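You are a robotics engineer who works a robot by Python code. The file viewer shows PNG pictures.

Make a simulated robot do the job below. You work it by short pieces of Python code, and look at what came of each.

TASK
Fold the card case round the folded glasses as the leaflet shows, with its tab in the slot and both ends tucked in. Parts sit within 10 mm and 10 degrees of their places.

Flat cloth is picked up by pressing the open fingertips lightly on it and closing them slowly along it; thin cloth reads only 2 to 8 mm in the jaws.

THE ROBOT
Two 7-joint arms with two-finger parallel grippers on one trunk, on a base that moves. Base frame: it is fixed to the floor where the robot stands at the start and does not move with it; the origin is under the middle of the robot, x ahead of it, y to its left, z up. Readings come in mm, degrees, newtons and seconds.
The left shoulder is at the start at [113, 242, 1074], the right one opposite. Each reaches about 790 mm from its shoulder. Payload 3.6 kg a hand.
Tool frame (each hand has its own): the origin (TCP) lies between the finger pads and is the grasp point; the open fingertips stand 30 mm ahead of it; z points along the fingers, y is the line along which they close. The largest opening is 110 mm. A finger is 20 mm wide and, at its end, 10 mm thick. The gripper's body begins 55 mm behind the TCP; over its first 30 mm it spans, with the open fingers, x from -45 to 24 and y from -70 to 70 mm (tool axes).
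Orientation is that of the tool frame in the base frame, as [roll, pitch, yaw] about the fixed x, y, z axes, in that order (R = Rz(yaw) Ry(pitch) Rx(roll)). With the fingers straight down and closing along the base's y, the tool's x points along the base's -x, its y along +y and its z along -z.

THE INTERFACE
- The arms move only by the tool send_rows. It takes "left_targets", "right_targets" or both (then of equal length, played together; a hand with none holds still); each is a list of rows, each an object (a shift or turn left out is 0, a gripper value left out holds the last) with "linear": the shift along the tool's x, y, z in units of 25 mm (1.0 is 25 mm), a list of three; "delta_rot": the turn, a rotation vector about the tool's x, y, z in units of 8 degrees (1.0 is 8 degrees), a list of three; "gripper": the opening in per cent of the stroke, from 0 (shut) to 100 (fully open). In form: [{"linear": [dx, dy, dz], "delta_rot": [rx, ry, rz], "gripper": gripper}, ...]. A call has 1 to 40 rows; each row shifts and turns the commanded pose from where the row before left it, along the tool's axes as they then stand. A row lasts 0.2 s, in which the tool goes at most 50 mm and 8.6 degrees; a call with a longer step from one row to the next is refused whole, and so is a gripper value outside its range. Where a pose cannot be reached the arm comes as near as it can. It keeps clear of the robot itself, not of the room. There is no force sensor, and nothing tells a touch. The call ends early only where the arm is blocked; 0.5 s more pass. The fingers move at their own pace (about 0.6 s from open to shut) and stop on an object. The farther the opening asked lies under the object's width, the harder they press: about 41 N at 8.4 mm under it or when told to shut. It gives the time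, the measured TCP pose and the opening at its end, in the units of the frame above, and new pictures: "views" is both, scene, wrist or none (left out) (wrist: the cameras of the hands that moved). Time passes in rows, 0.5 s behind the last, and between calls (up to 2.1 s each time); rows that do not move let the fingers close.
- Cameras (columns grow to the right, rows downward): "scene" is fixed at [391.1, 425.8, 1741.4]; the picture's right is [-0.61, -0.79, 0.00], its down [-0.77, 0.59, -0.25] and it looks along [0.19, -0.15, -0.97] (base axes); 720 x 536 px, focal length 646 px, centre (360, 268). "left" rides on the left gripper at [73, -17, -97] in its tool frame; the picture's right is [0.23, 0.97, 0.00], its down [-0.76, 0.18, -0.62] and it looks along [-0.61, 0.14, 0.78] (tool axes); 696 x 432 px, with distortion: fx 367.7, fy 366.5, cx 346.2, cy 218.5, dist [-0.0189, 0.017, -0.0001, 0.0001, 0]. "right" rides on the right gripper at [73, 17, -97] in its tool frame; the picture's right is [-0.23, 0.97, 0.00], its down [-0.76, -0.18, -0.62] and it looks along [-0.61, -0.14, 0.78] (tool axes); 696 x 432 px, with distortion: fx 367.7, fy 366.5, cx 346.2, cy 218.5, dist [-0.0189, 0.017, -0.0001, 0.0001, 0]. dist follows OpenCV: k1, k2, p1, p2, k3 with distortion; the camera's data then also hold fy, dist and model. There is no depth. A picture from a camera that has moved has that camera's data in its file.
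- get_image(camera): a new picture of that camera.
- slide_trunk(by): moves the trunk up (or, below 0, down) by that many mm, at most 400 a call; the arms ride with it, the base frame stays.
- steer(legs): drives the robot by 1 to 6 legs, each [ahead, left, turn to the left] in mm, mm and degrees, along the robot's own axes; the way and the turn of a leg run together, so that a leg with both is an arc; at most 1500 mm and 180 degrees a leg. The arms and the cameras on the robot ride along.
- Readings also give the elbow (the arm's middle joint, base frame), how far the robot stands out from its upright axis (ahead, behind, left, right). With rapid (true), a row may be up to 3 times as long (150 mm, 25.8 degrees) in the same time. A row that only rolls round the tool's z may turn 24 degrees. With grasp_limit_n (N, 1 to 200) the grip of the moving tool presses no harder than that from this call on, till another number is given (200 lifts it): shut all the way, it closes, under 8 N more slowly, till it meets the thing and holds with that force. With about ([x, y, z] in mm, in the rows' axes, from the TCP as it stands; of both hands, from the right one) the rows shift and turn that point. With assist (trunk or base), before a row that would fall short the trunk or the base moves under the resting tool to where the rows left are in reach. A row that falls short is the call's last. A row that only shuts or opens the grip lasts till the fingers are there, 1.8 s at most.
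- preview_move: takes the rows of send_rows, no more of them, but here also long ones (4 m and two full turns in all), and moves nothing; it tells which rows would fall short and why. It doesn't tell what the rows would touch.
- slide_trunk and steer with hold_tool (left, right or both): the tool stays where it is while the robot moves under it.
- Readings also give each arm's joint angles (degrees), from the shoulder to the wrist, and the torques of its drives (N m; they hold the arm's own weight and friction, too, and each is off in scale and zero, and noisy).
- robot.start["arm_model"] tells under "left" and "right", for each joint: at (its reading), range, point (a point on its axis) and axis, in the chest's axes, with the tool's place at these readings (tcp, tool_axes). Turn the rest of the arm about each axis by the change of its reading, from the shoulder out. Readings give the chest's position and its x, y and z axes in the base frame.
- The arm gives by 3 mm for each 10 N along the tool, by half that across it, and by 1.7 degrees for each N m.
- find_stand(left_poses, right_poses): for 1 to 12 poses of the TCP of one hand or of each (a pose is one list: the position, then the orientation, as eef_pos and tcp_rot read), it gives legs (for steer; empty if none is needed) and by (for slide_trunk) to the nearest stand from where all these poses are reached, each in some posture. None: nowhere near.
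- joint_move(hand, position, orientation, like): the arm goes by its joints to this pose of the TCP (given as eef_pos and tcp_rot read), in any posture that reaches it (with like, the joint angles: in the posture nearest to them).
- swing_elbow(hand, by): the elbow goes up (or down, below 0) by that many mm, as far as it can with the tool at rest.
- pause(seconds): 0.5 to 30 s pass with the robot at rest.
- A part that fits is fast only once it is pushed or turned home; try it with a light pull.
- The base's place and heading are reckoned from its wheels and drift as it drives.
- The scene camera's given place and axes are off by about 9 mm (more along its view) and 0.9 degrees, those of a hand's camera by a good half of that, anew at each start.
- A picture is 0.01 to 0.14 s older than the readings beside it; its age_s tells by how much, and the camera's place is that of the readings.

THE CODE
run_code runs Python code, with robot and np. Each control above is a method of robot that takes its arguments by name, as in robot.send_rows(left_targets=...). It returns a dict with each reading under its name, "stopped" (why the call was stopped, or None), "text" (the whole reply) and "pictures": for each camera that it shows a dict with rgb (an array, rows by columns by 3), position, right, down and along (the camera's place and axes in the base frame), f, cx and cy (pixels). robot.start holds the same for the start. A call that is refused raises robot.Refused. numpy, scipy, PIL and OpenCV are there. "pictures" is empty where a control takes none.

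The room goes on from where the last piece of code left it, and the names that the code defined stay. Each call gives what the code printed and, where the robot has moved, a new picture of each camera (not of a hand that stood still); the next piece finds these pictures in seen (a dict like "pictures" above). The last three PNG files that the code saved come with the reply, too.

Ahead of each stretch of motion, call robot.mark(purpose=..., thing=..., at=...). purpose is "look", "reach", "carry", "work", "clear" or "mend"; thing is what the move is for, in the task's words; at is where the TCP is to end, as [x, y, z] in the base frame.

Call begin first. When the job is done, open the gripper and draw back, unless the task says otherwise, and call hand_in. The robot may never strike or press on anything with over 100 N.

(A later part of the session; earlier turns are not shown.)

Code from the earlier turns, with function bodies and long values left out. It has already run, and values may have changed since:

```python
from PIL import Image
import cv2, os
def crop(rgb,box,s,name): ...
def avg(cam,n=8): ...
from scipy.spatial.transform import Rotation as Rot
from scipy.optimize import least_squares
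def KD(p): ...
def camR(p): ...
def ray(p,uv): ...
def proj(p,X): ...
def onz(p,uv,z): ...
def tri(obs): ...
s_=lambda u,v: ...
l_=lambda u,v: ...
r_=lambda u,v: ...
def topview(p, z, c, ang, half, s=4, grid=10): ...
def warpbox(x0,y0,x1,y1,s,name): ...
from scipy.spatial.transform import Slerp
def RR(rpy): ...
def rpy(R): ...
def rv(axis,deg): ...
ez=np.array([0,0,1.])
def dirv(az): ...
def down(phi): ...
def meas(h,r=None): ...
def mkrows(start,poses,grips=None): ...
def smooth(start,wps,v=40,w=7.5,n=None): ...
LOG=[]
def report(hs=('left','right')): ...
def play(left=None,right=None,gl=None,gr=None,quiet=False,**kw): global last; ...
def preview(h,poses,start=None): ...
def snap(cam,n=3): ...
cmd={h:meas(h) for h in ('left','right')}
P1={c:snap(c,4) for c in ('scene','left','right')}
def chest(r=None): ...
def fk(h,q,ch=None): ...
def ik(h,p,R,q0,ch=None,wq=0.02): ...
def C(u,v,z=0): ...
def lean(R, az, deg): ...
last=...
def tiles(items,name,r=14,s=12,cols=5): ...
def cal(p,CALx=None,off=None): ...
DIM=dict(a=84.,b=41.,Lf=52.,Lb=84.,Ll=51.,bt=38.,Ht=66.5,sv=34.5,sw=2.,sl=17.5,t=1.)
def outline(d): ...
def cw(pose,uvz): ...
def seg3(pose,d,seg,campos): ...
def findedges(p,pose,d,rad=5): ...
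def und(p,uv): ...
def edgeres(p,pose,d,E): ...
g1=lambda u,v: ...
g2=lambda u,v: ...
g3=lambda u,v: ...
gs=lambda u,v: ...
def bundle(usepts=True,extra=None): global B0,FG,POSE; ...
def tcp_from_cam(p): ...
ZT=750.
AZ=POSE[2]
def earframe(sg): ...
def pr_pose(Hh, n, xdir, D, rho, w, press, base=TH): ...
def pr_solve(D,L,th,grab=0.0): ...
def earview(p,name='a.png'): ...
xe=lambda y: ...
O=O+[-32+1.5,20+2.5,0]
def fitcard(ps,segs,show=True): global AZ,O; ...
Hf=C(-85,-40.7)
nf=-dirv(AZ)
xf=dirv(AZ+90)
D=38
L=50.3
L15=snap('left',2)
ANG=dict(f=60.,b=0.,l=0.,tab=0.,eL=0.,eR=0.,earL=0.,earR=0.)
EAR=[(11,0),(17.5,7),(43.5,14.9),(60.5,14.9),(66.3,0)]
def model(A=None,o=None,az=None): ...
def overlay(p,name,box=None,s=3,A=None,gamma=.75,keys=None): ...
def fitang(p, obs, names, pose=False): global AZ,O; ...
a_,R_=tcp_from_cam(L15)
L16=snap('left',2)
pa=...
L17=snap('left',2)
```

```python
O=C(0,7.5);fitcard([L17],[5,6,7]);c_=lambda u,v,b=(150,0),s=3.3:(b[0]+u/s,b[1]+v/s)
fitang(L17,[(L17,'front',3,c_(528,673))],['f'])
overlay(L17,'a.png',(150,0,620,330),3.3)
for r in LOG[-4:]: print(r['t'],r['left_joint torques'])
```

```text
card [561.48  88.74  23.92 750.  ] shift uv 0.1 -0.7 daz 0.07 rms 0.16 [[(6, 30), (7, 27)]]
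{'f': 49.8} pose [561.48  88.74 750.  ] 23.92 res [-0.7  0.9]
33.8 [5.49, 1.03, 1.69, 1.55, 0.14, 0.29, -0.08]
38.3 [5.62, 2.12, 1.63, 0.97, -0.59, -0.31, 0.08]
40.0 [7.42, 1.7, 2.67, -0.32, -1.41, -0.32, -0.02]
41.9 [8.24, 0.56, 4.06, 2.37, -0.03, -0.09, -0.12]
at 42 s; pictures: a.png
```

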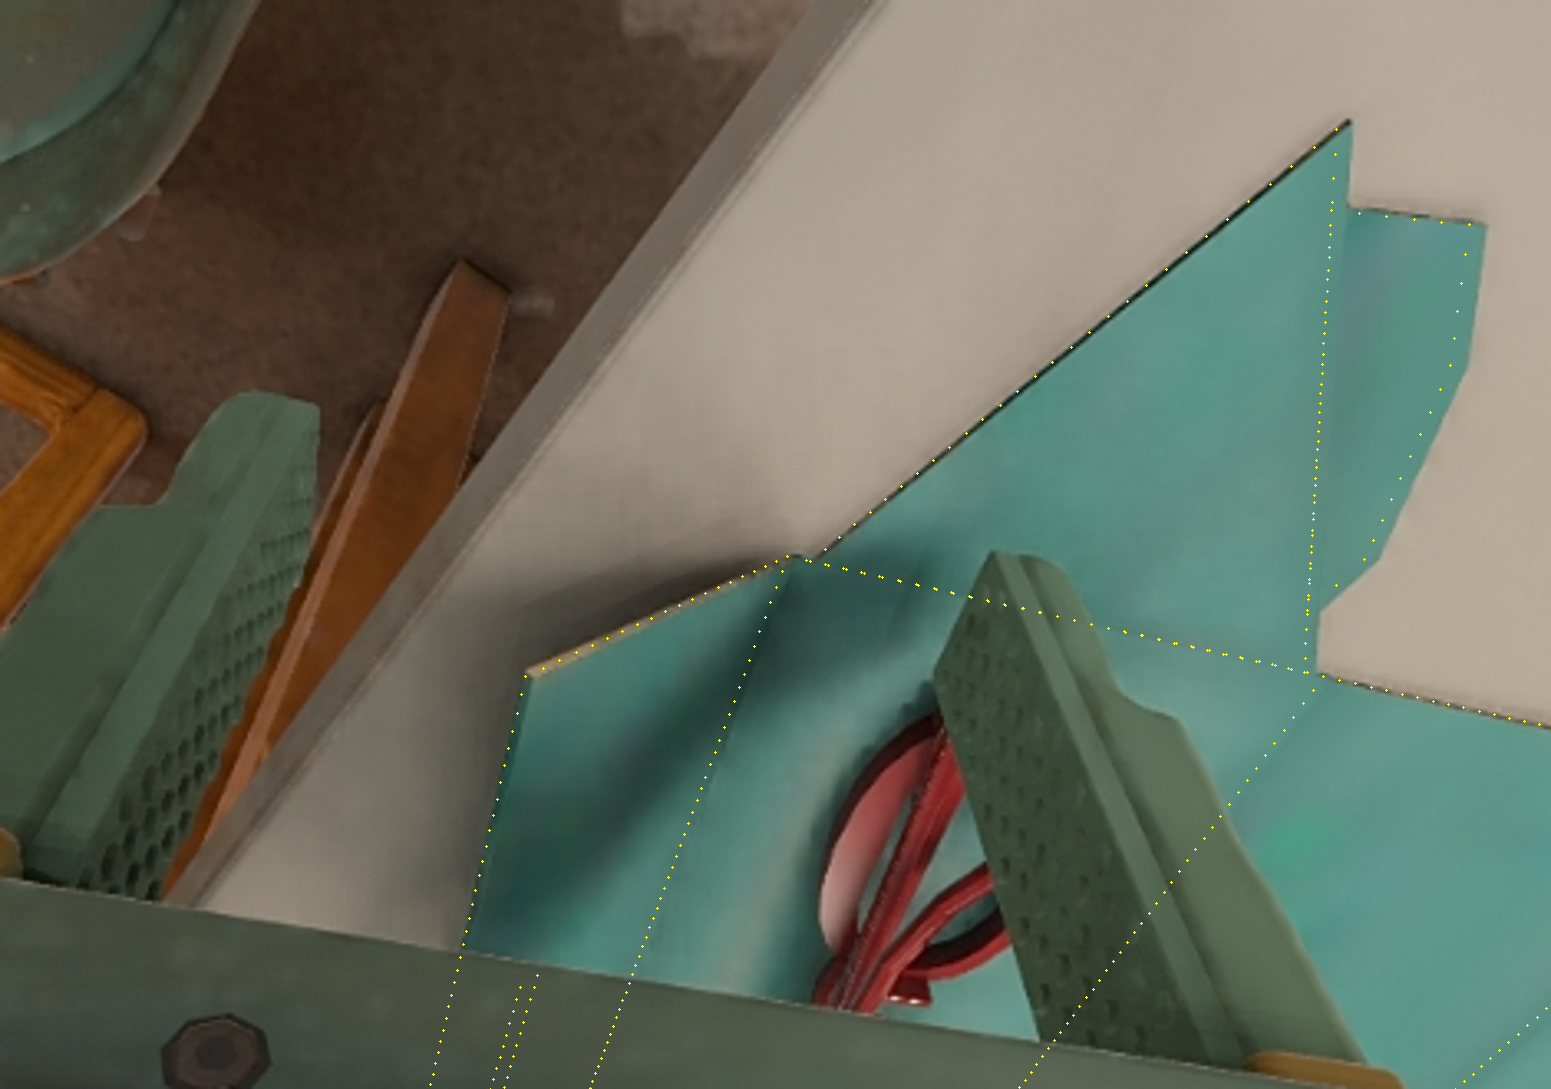

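```python
q=cal(P1['right']);bb=onz(q,(167,130),748);print(bb,onz(q,(100,40),748))
for z in (880,920,960,1000):print(z,onz(q,(75,241),z),onz(q,(0,168),z))
def handpts(h,pose,w):
    sy=-1 if h=='left' else 1
    def box(x,y,z,st=8):
        g=[np.linspace(a,b,max(2,int(abs(b-a)/st)+1)) for a,b in (x,y,z)];P=np.array(np.meshgrid(*g)).reshape(3,-1).T
        on=np.zeros(len(P),bool)
        for i in range(3):on|=(P[:,i]==g[i][0])|(P[:,i]==g[i][-1])
        return P[on]
    parts={'tip':np.vstack([box((-10,10),(s*w/2,s*(w/2+10)),(8,30),4) for s in(-1,1)]),
      'shank':np.vstack([box((-10,10),(s*w/2,s*(w/2+17)),(-40,8),5) for s in(-1,1)]+[box((-14,14),(s*(w/2-1),s*(w/2+22)),(-55,-40),5) for s in(-1,1)]),
      'body':np.vstack([box((-45,26),(-70,70),(-120,-55)),box((-48,48),(-48,48),(-240,-120),12)]),
      'cam':box((55,100),(sy*17-22,sy*17+22),(-130,-85))}
    return {k:pose[0]+v@pose[1].T for k,v in parts.items()}
from scipy.spatial import cKDTree
def handgap(pl,wl,pr,wr):
    A=np.vstack(list(handpts('left',pl,wl).values()));B=np.vstack(list(handpts('right',pr,wr).values()));return round(float(cKDTree(A).query(B)[0].min()),1)
def CF(o,az): return lambda u,v,z=0:np.array([o[0],o[1],ZT])+u*dirv(az-90)+v*dirv(az)+z*ez
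def wallgrip(o,az,th,u=66,side=15,tip=22):
    c=CF(o,az);w=-np.cos(np.radians(th))*dirv(az)+np.sin(np.radians(th))*ez;U=dirv(az-90)
    up=np.cos(np.radians(side))*w+np.sin(np.radians(side))*U;x=-np.cos(np.radians(side))*U+np.sin(np.radians(side))*w
    return c(u,-40.7,.6)+tip*w+30*up,np.array([x,np.cross(-up,x),-up]).T
def earf(o,az,sg):
    c=CF(o,az);h0=c(sg*82.5,38.0);h1=c(sg*147.8,0.3);t=(h1-h0)/np.linalg.norm(h1-h0);return h0,t,np.cross(t,ez)*(-sg)
def follow(h,seq,q=None,st=None):
    q=np.array(last[h+'_joint angles'] if q is None else q,float);st=st or cmd[h]
    for w in seq:
        for ps in smooth(st,[w])[2::3]+[w]: q,e=ik(h,*ps,q)
        st=w;print(h,w[0].round(),q.round(),round(e,1),fk(h,q)[2][3].round())
    return q
S1=((562,70),135.);S2=((628,45),155.)
follow('left',[wallgrip(O,AZ,60),wallgrip(O+[20,0,0],80,75),wallgrip(*S1,75),wallgrip(*S2,75)])
h0,t,n=earf(*S1,-1);Hh=h0+52*t;print('edge x',(Hh+15*n+10*t)[0],(Hh+15*n-10*t)[0],xe(Hh[1]))
seq=[pr_pose(Hh,n,t,22,r,w,0) for r,w in((-10,40),(25,26))];follow('right',seq)
for ps in seq:print(handgap(wallgrip(*S1,75),2,ps,30))
c=CF(*S2);Ht_=c(0,174.5);print(c(-10,184.5),c(10,184.5),c(-10,150))
seq=[pr_pose(Ht_,dirv(S2[1]),dirv(S2[1]+90),20,r,w,0) for r,w in((-10,35),(20,22))];follow('right',seq)
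for ps in seq:print(handgap(wallgrip(*S2,75),2,ps,30))
```

```text
[ 612.4  -305.74  748.  ] [ 500.77 -322.55  748.  ]
880 [ 664.84 -392.33  880.  ] [ 567.71 -398.12  880.  ]
920 [ 637.6  -345.17  920.  ] [ 553.48 -350.18  920.  ]
960 [ 610.37 -298.    960.  ] [ 539.26 -302.24  960.  ]
1000 [ 583.13 -250.84 1000.  ] [ 525.04 -254.3  1000.  ]
left [531.  -6. 795.] [ 100.   -7. -109.  102.  121. -133.   98.] 0.0 [ 539.  179. 1040.]
left [645.  23. 800.] [  98.   -0.  -98.   65.  135. -125.  101.] 0.0 [ 543.  214. 1031.]
left [652.  84. 800.] [ 100.   16. -101.   72.  141. -107.  135.] 0.0 [ 540.  301. 1044.]
left [708.  89. 800.] [  99.   12. -100.   54.  144. -106.  140.] 0.0 [ 542.  280. 1038.]
edge x 446.2573390691314 451.43393576971334 458.8338848877313
right [461. -11. 777.] [ 113.    2. -119.  126. -131.   82. -151.] 0.0 [ 546. -226. 1106.]
right [486. -18. 787.] [ 118.   12. -124.  117.  -90.   54. -171.] 36.8 [ 541. -284. 1128.]
95.6
19.0
[456.56 113.91 750.  ] [465.01 132.04 750.  ] [487.83  99.33 750.  ]
right [468. 120. 778.] [ 104.  -17. -109.   97. -129.   95. -157.] 0.0 [ 525. -126. 1059.]
right [488. 110. 786.] [ 107.   -5. -112.   94.  -90.   67. -171.] 9.7 [ 544. -188. 1077.]
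124.3
52.2
at 42 s; pictures: none, as the robot has not moved
```

```python
S1=((559,130),135.);S2=((618,20),158.);S3=((561,10),225.)
g0=wallgrip(O,AZ,63,u=-52,side=0,tip=20)
seq=[g0,wallgrip((565,100),80,85,u=-52,side=0,tip=20),wallgrip(*S1,90,u=-52,side=0,tip=20)]
h0,t,n=earf(*S1,-1);Hh=h0+52*t;print('edge x',(Hh+15*n+10*t),(Hh+15*n-10*t),xe(Hh[1]))
seq+=[pr_pose(Hh,n,-t,22,r,w,0) for r,w in((-10,40),(25,26))]
c=CF(*S2);Ht_=c(0,174.5);print(c(-10,184.5),c(10,184.5),c(-148,0))
seq+=[pr_pose(Ht_,dirv(S2[1]),dirv(S2[1]-90),20,r,w,0) for r,w in((-10,35),(20,22))]
h0,t,n=earf(*S3,1);Hh=h0+52*t;print('edge x',(Hh+15*n+10*t),(Hh+15*n-10*t),xe(Hh[1]))
seq+=[pr_pose(Hh,n,t,22,r,w,0) for r,w in((-10,40),(25,26))]
follow('left',seq);preview('left',seq)
```

```text
edge x [443.26  42.53 750.  ] [448.43  61.85 750.  ] 457.6338848877313
[443.19  79.84 750.  ] [450.68  98.39 750.  ] [ 562.56 -117.22  750.  ]
edge x [445.26  97.47 750.  ] [450.43  78.15 750.  ] 456.7661151122687
left [482. 111. 795.] [  98.   21. -112.  140.   97. -127.  102.] 0.0 [ 532.  327. 1029.]
left [506.  65. 800.] [  97.   22.  -99.  122.  111. -108.  125.] 0.0 [ 529.  334. 1028.]
left [551.  64. 801.] [ 119.   18. -122.  115.  111.  -70.  157.] 0.0 [ 532.  315. 1135.]
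left [458.  49. 777.] [ 111.   13. -121.  134.   86.  -81.   45.] 0.0 [ 543.  289. 1093.]
left [483.  42. 787.] [ 105.   14. -111.  105.  136.  -92.    7.] 0.0 [ 543.  291. 1062.]
left [454.  86. 778.] [ 101.   27. -114.  140.   85.  -92.   34.] 0.0 [ 523.  359. 1044.]
left [475.  78. 786.] [ 102.   21. -108.  115.  128.  -96.    8.] 0.0 [ 533.  330. 1050.]
left [460.  91. 777.] [ 103.   22. -115.  137.   91.  -97.   74.] 0.0 [ 531.  337. 1054.]
left [485.  98. 787.] [  95.   34. -101.  115.  128.  -91.   30.] 0.0 [ 502.  394. 1023.]
every row is in reach
at 42 s; pictures: scene
```

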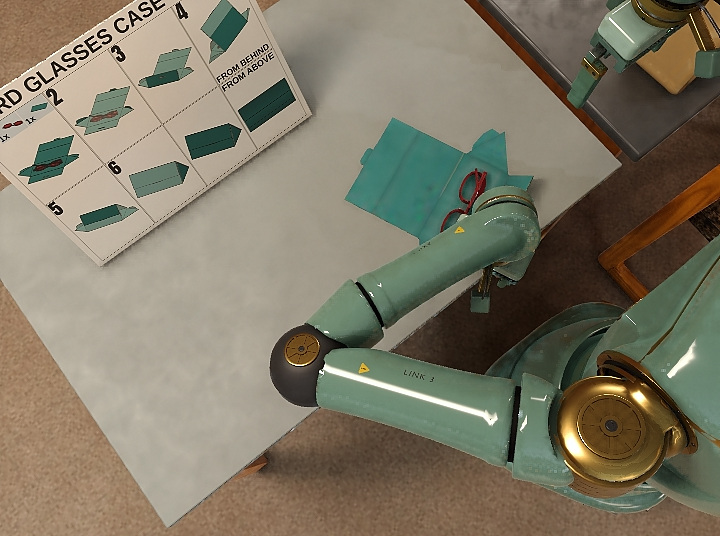

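```python
g0=wallgrip(O,AZ,60,u=-55,side=0,tip=21)
robot.mark(purpose='reach',thing='front flap of the card case',at=g0[0].tolist())
p,R=cmd['left'];m=wallgrip(O,AZ,60,u=-84,side=0,tip=22)
mid=((p+m[0])/2+[0,0,1],Slerp([0,1],Rot.from_matrix([R,m[1]]))(.35).as_matrix())
pa=[(p+[0,0,1],R),(p+[0,0,2],R)]+smooth((p+[0,0,2],R),[mid,g0],v=14)
play(left=pa+[g0,g0],gl=[32]+[None]*(len(pa)-1)+[0],grasp_limit_n=15)
L18=snap('left',2);print(tcp_from_cam(L18)[0]-cmd['left'][0],last['left_joint torques'])
overlay(L18,'a.png',(150,0,620,330),3.3,A=dict(f=60))
```

```text
left pos [479.8 112.7 796.4] err [1.14 0.52 1.63] roterr [ 0.43 -0.47 -0.12] w 0.7 q [99.8, 17.4, -115.2, 140.6, 98.9, -131.6, 108.4] elbow [534.7, 312.8, 1035.4]
[1.19 1.14 2.51] [6.78, -0.72, 2.5, 2.66, 0.06, 0.42, 0.02]
at 47 s; pictures: scene, left, a.png
```

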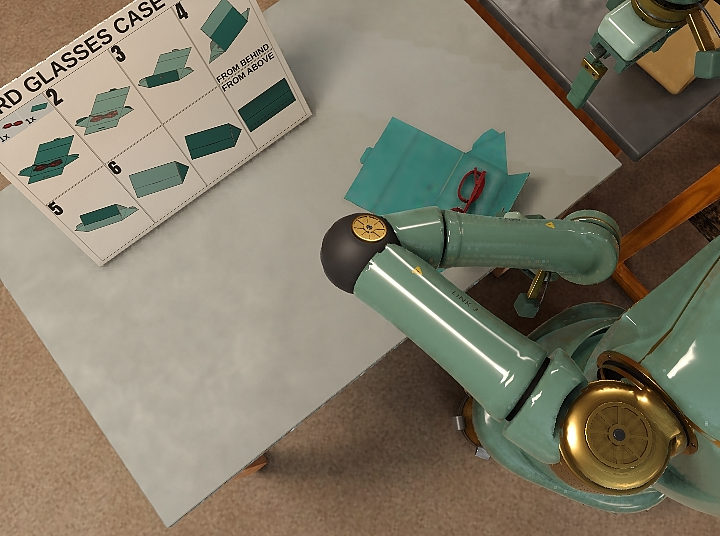

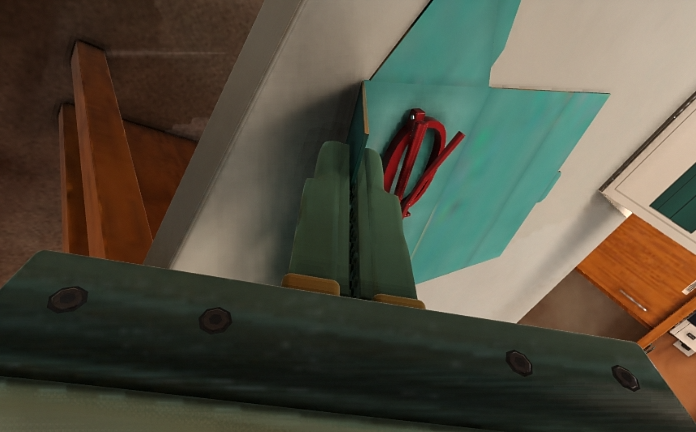

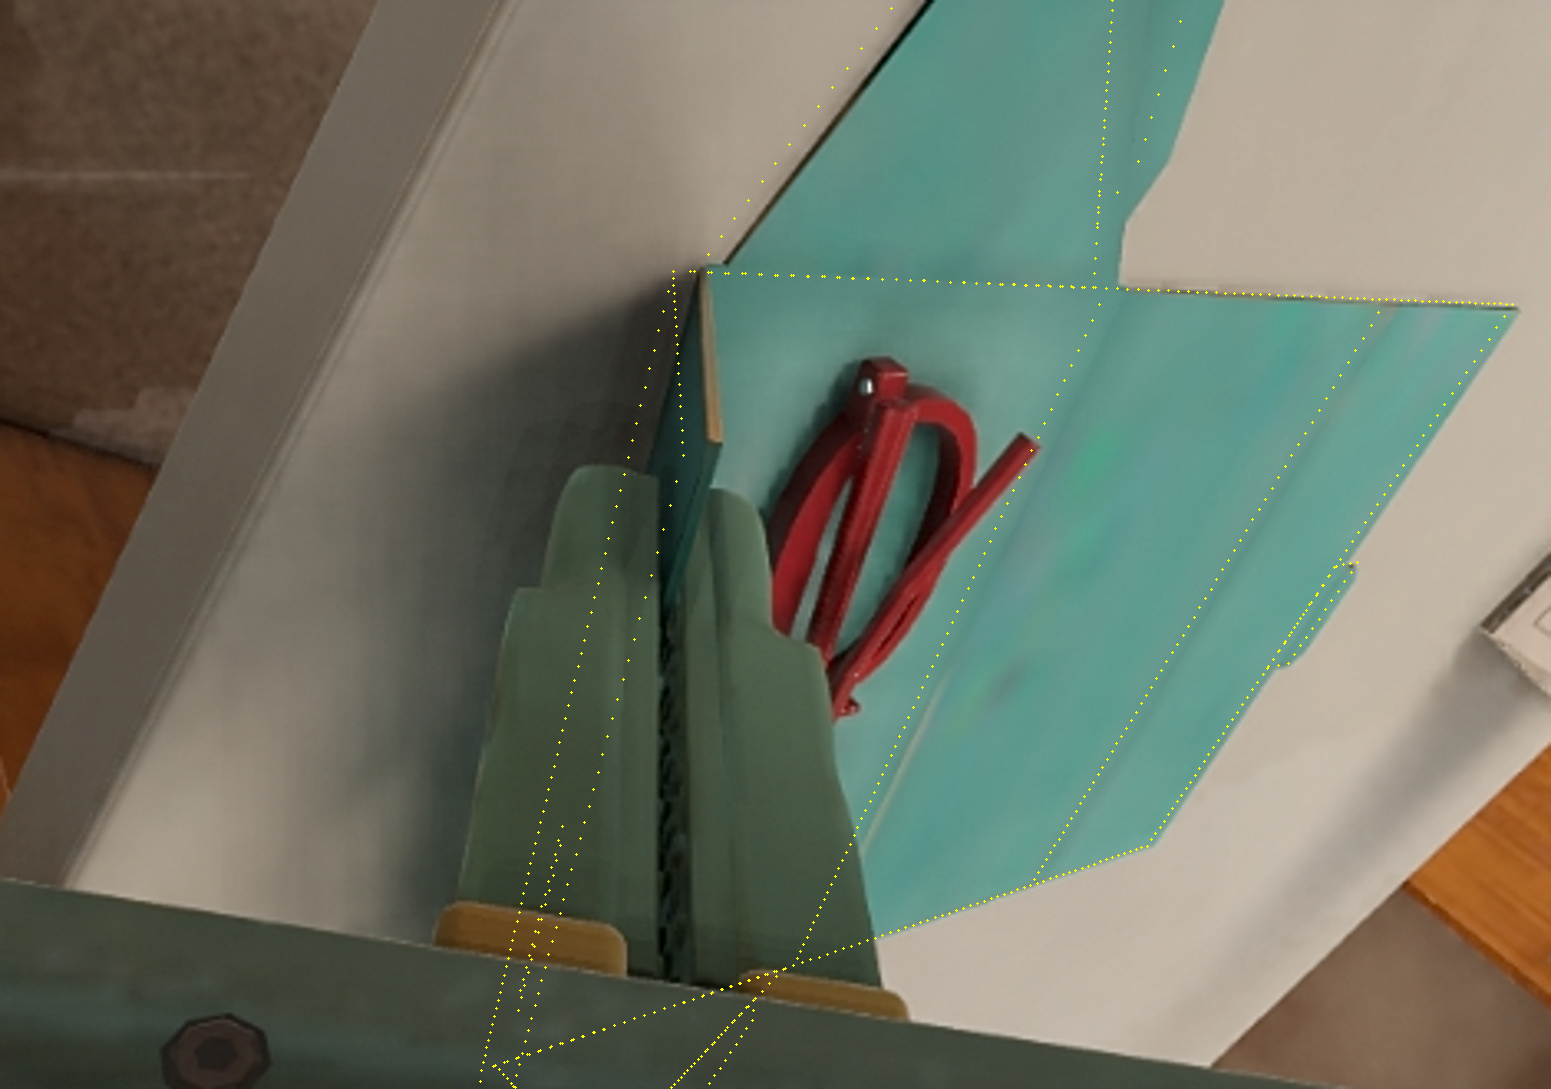

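```python
O=C(0,3.5);fitcard([L18],[3,4,5,6,7])
def Tm(p,R): T=np.eye(4);T[:3,:3]=R;T[:3,3]=p;return T
def wallT(o,az,th,dz=0):
    c=CF(o,az);U=dirv(az-90);w=-np.cos(np.radians(th))*dirv(az)+np.sin(np.radians(th))*ez
    return Tm(c(0,-40.7,.6+dz),np.array([U,w,np.cross(U,w)]).T)
pm,Rm=tcp_from_cam(L18);offs=pm-cmd['left'][0]
G=np.linalg.inv(wallT(O,AZ,60))@Tm(pm,cmd['left'][1]);print(G.round(2))
S1=((559,130),135.)
N=19;vel=np.minimum(1,np.minimum(np.arange(N)+.6,N-np.arange(N)-.4)/2.5);ss=np.cumsum(vel)/vel.sum();pa=[]
for s_1 in ss:
    o=O[:2]+(np.array(S1[0])-O[:2])*s_1+np.array([10,0])*np.sin(np.pi*s_1);T=wallT(o,AZ+(S1[1]-AZ)*s_1,60+25*min(1,s_1*1.6),min(1.,s_1*20))@G
    pa.append((T[:3,3]-offs*(1-.5*s_1),T[:3,:3]))
print(max(np.linalg.norm(r['delta_rot']) for r in mkrows(cmd['left'],pa)));preview('left',pa)
robot.mark(purpose='carry',thing='card case',at=pa[-1][0].tolist())
play(left=pa)
O=np.array([*S1[0],ZT]);AZ=S1[1];ANG['f']=85
L19=snap('left',2);SC19=snap('scene',2);print(tcp_from_cam(L19)[0]-cmd['left'][0],last['left_joint torques'])
fitcard([L19],[3,4,5,6,7]);overlay(L19,'a.png',(150,0,696,330),3)
```

```text
card [564.46  90.45  23.58 750.  ] shift uv -0.3 -0.1 daz -0.33 rms 0.21 [[(3, 43), (4, 22), (5, 22), (6, 50), (7, 12)]]
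[[ -1.    -0.01  -0.   -54.82]
 [  0.     0.    -1.    54.27]
 [  0.01  -1.     0.     0.64]
 [  0.     0.     0.     1.  ]]
0.8828539554814562
every row is in reach
left pos [551.5  57.8 805. ] err [-0.72 -0.29  0.65] roterr [-0.11 -0.03 -0.1 ] w 0.7 q [101.7, 21.3, -101.2, 110.2, 116.8, -99.5, 165.0] elbow [531.5, 329.8, 1048.1]
[-0.71 -0.37  0.07] [9.37, 0.62, 4.58, 0.83, -0.23, -0.06, -0.04]
card [558.19 126.94 134.42 750.  ] shift uv -2.7 -1.6 daz -0.58 rms 0.67 [[(4, 15), (6, 5), (7, 12)]]
at 52 s; pictures: scene, left, a.png
```

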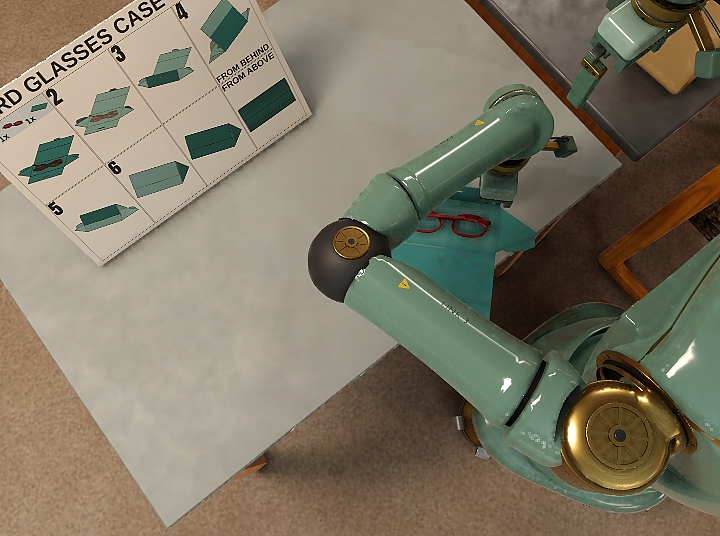

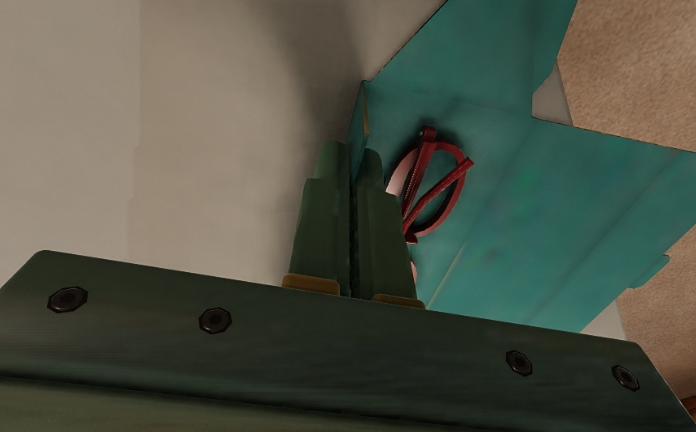

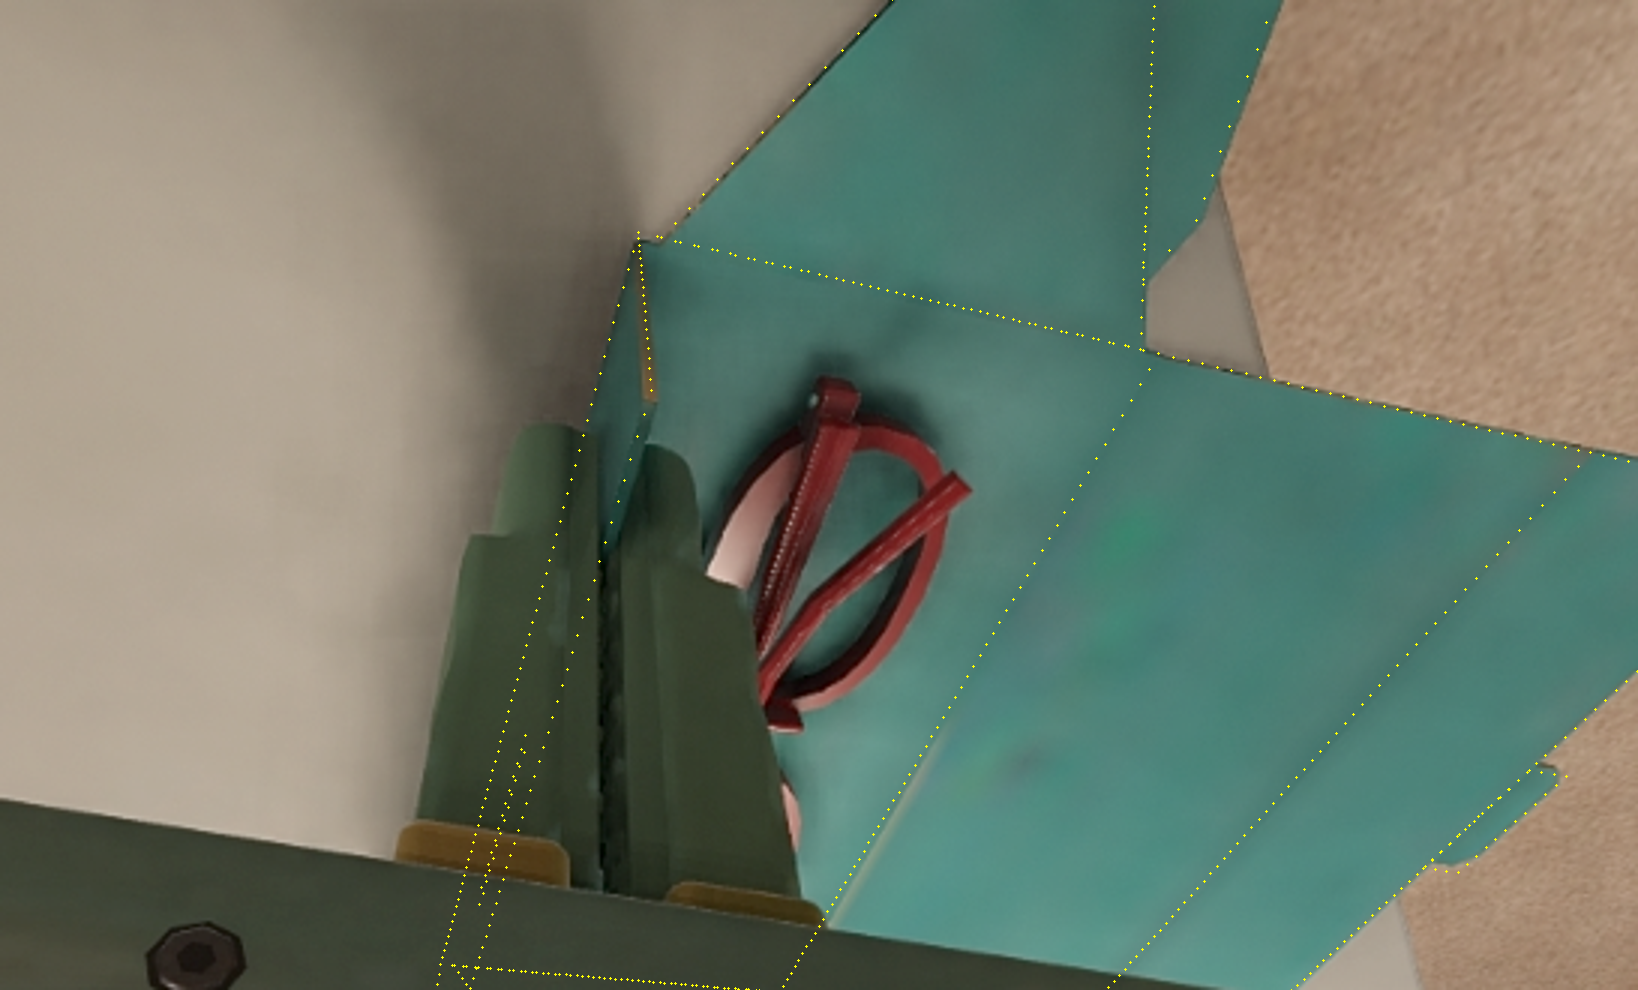

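```python
pm,Rm=tcp_from_cam(L19)
G=np.linalg.inv(wallT(O,AZ,85))@Tm(*cmd['left'])
def viaT(T): return (T[:3,3].copy(),T[:3,:3].copy())
pa=[viaT(wallT(O,AZ,th)@G) for th in (81,74,68)]
R=pa[-1][1];p=pa[-1][0]
pa+=[(p,R),(p-R[:,2]*6,R),(p-R[:,2]*20,R)]
h0,t,n=earf(O,AZ,-1);Hh=h0+52*t
hov=pr_pose(Hh,n,-t,22,-8,44,-16)
robot.mark(purpose='reach',thing='left ear of the card case',at=hov[0].tolist())
pb=smooth(pa[-1],[(C(-70,-45,95),down(190)),(C(-110,0,80),down(115)),hov],v=30,w=8)
print(len(pb));preview('left',pa+pb)
play(left=pa+pb,gl=[None,None,None,30]+[None]*10+[44],grasp_limit_n=30)
L20=snap('left',3);SC20=snap('scene',2);print(tcp_from_cam(L20)[0]-cmd['left'][0],last['left_joint torques'])
fitcard([L20],[3,4,5,6,7]);overlay(L20,'a.png',(100,0,646,330),3,A=dict(f=50))
overlay(SC20,'b.png',(330,100,600,360),5,A=dict(f=50))
```

```text
22
left hand would fall short: row 11, 12, 13, 14, 15, 16, 17 (row 11: the arm would meet the other arm; short by 7.0 mm and 8.0 degrees; another posture of the arm reaches the last pose; with assist the robot looks for a place from which the rows are in reach)
left pos [553.2  44.4 837.6] err [98.31 -2.91 43.75] roterr [  3.8   -0.34 132.31] w 29.7 q [104.9, 15.7, -98.9, 105.2, 128.9, -109.6, 151.2] elbow [541.9, 298.4, 1068.0]
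[98.14 -3.29 43.91] [10.36, -0.24, 5.21, 0.27, 0.05, -0.14, -0.11]
card [555.7  130.32 134.46 750.  ] shift uv 0.6 4.2 daz 0.04 rms 0.15 [[(3, 50), (4, 20), (7, 10)]]
at 54 s; pictures: scene, left, a.png, b.png
```

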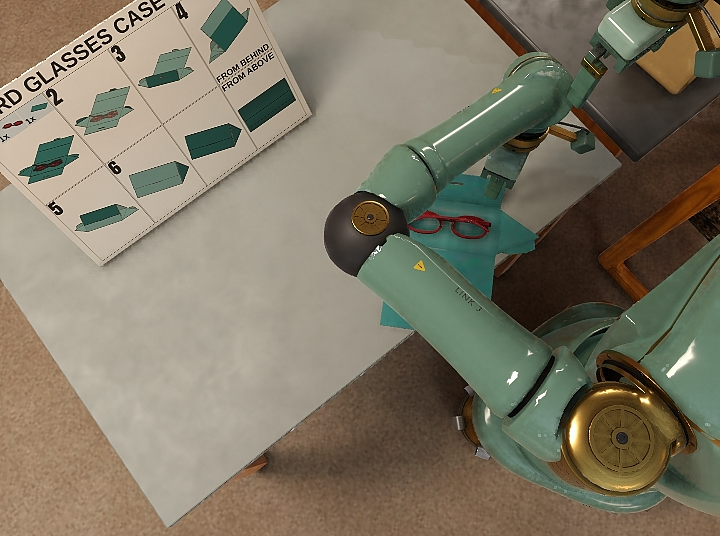

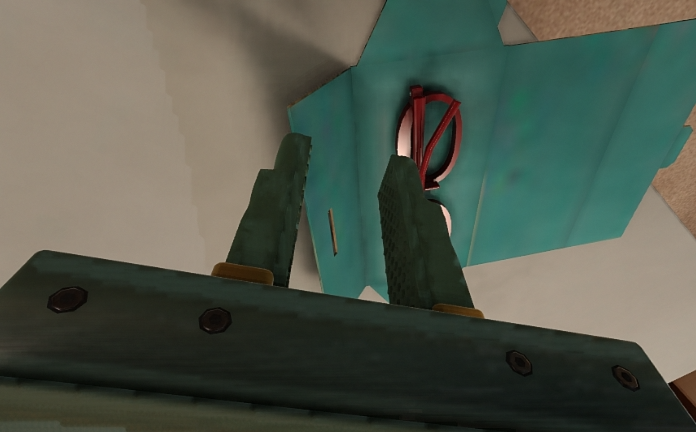

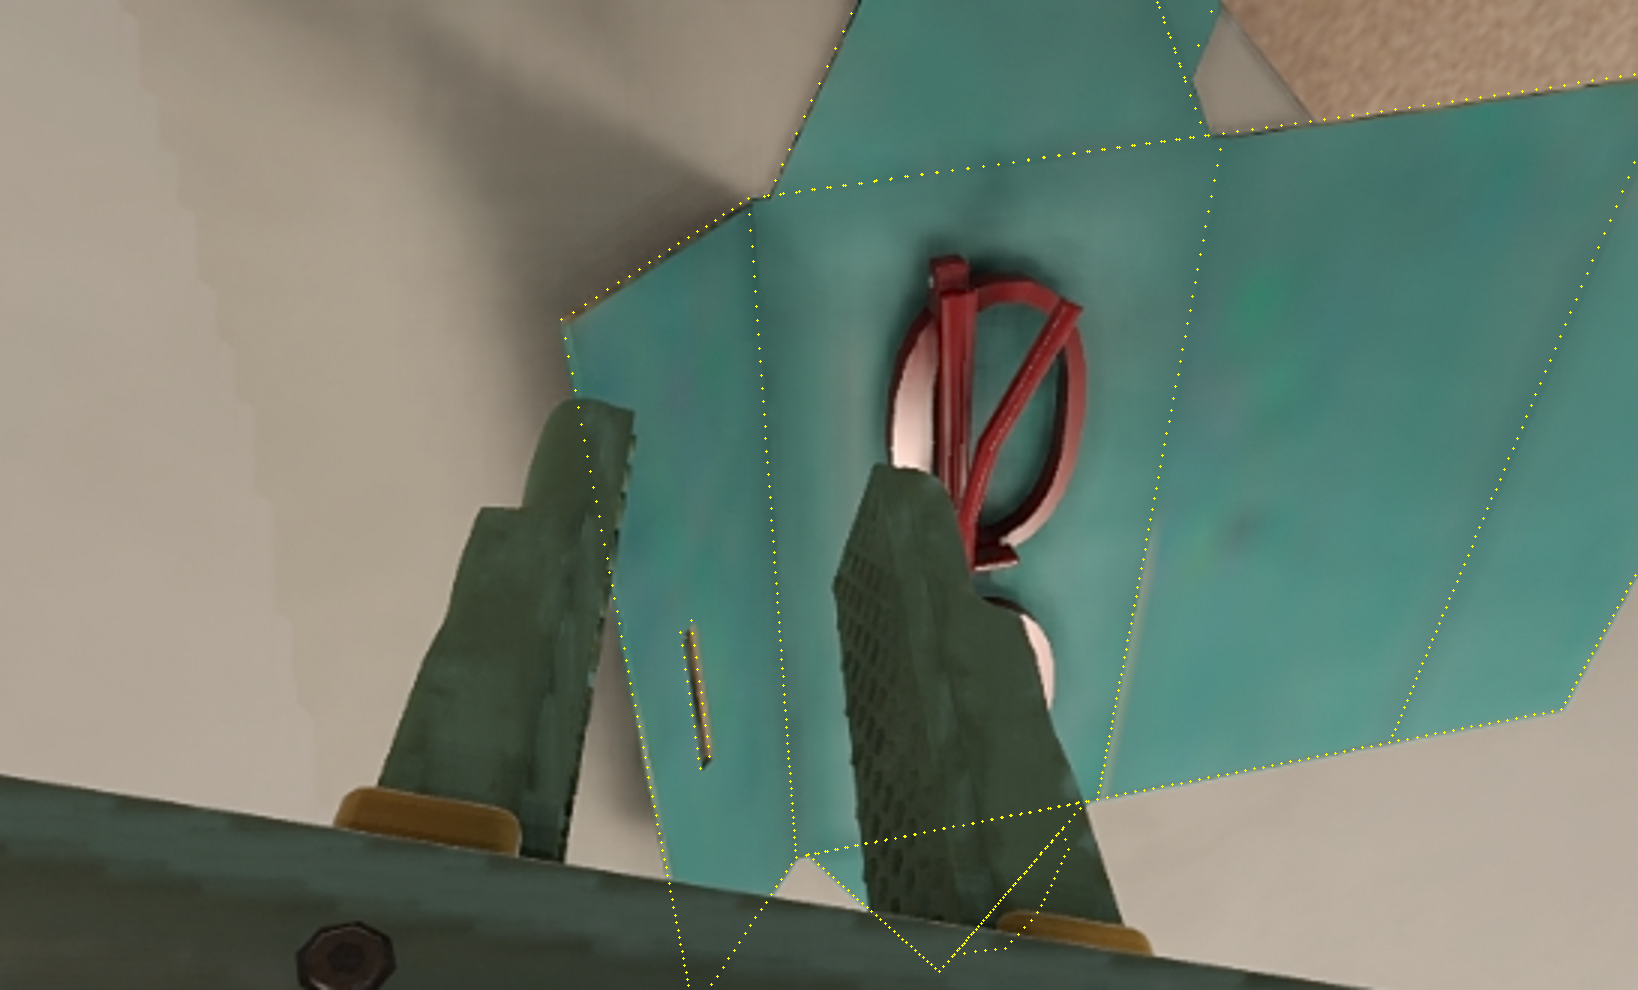

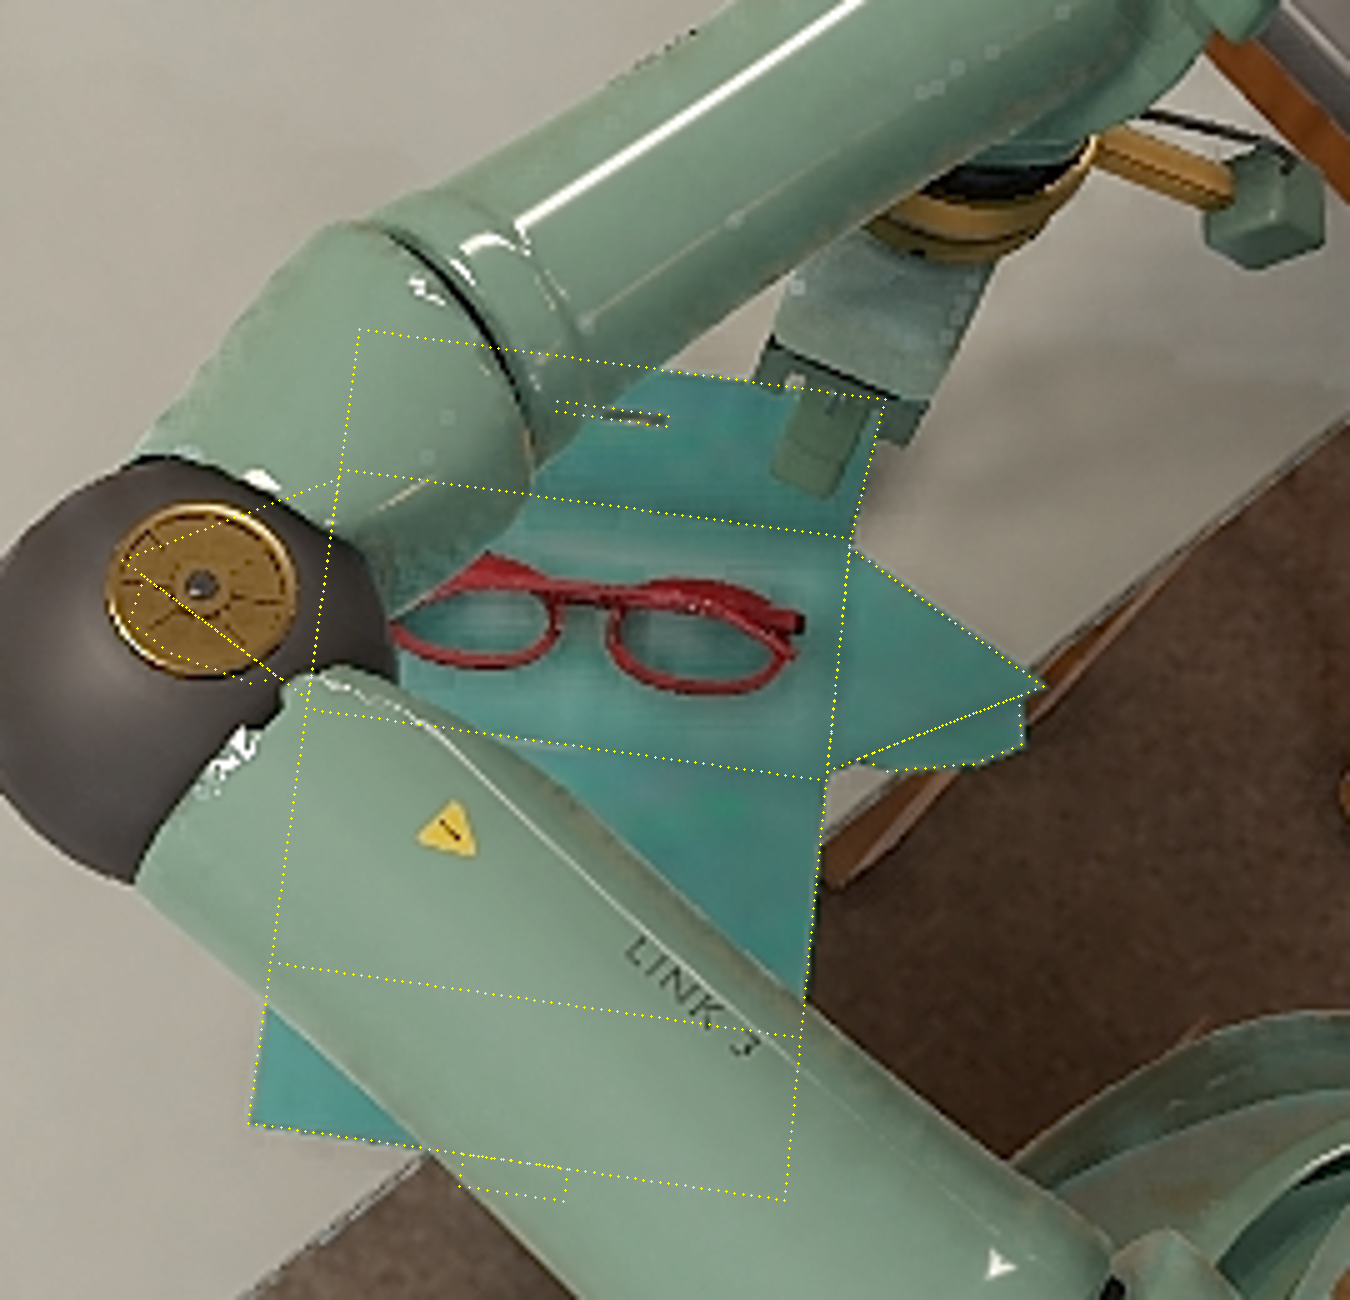

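```python
print(last['text'][:400])
ANG['f']=50.
def rebase(h,p=None):
    p=p or snap(h,1);a,R=tcp_from_cam(p);b,R2=meas(h);cmd[h]=((a+b)/2,Rot.from_matrix([R,R2]).mean().as_matrix())
_play=play
def play(left=None,right=None,check=True,**kw):
    n=max(len(left or []),len(right or []))
    if check and n<=40:
        a={h+'_targets':mkrows(cmd[h],list(ps)+[ps[-1]]*(n-len(ps))) for h,ps in(('left',left),('right',right)) if ps}
        tx=robot.preview_move(**a)['text']
        if 'every row is in reach' not in tx: raise RuntimeError(tx)
    r=_play(left=left,right=right,**kw)
    for h,ps in(('left',left),('right',right)):
        if ps and np.linalg.norm(meas(h)[0]-cmd[h][0])>12: print('SHORT',h,r['text'][:300]);rebase(h);raise RuntimeError('short')
    return r
rebase('left',L20);rebase('right')
h0,t,n=earf(O,AZ,-1);Hh=h0+52*t
hov=pr_pose(Hh,n,-t,22,-8,44,-16)
robot.mark(purpose='reach',thing='left ear of the card case',at=hov[0].tolist())
pb=smooth(cmd['left'],[(C(-85,-30,92),down(165)),(C(-112,0,75),down(110)),hov],v=30,w=8)
pr=smooth(cmd['right'],[(np.array([510,-230,1090.]),down(180))],v=40)
play(left=[cmd['left']]+pb,right=pr,gl=[44])
L21=snap('left',3);print(tcp_from_cam(L21)[0]-cmd['left'][0],last['left_joint torques'])
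fitcard([L21],[3,4,5,6,7]);overlay(L21,'a.png',(100,0,646,330),3)
```

```text
t: 54.3
left_eef_pos: [553.2, 44.4, 837.6]
left_tcp_rot: [169.5, -1.7, -153.2]
left_gripper_width: 29.7
left_joint angles: [104.9, 15.7, -98.9, 105.2, 128.9, -109.6, 151.2]
left_joint torques: [10.36, -0.24, 5.21, 0.27, 0.05, -0.14, -0.11]
left_elbow: [541.9, 298.4, 1068.0]
left hand out of reach, approached as far as the arm can: row 11 (row 11: the arm would meet the other arm; short by 6.0 mm a
Traceback (most recent call last):
  File "code39", line 23, in <module>
    play(left=[cmd['left']]+pb,right=pr,gl=[44])
    ~~~~^^^^^^^^^^^^^^^^^^^^^^^^^^^^^^^^^^^^^^^^
  File "code39", line 12, in play
    if 'every row is in reach' not in tx: raise RuntimeError(tx)
                                          ^^^^^^^^^^^^^^^^^^^^^^
RuntimeError: right hand would fall short: row 1, 2 (row 1: the arm would meet the other arm; short by 11.0 mm and 0.0 degrees; another posture of the arm reaches the last pose; with assist the robot looks for a place from which the rows are in reach)
at 54 s; pictures: scene
```

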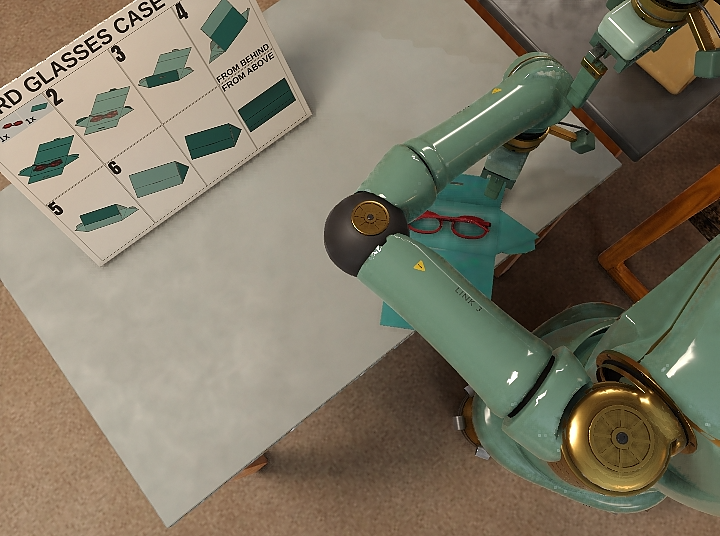

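```python
p,R=cmd['right']
pr=[(p+[-8,-36,28],R),(p+[-12,-80,36],R),(p+[-16,-125,32],R),(p+[-18,-160,24],R),(p+[-20,-175,20],R)]
pb=smooth(cmd['left'],[(C(-85,-30,92),down(165)),(C(-112,0,75),down(110)),hov],v=30,w=8)
play(left=[cmd['left']]+pb,right=pr,gl=[44],gr=[60])
L21=snap('left',3);print(tcp_from_cam(L21)[0]-cmd['left'][0],last['left_joint torques'])
fitcard([L21],[3,4,5,6,7]);overlay(L21,'a.png',(100,0,646,330),3)
```

```text
left pos [454.   50.2 792.6] err [ 1.55 -0.42 -1.25] roterr [ 0.08  0.29 -0.16] w 43.9 q [75.4, 22.2, -86.7, 134.9, 103.6, -130.1, 48.4] elbow [496.0, 333.8, 926.4]
right pos [ 510.5 -231.1 1101.7] err [ 0.5  -1.27  1.58] roterr [ 0.06  0.01 -0.  ] w 59.9 q [149.5, 54.8, -97.1, 120.0, -98.6, 128.2, -158.2] elbow [383.8, -479.9, 1212.0]
[ 1.47 -0.57 -2.71] [7.86, -0.22, 4.18, 4.06, -0.22, -0.09, -0.04]
card [555.21 132.13 135.19 750.  ] shift uv 0.9 1.6 daz 0.73 rms 0.17 [[(7, 14)]]
at 59 s; pictures: scene, right, left, a.png
```

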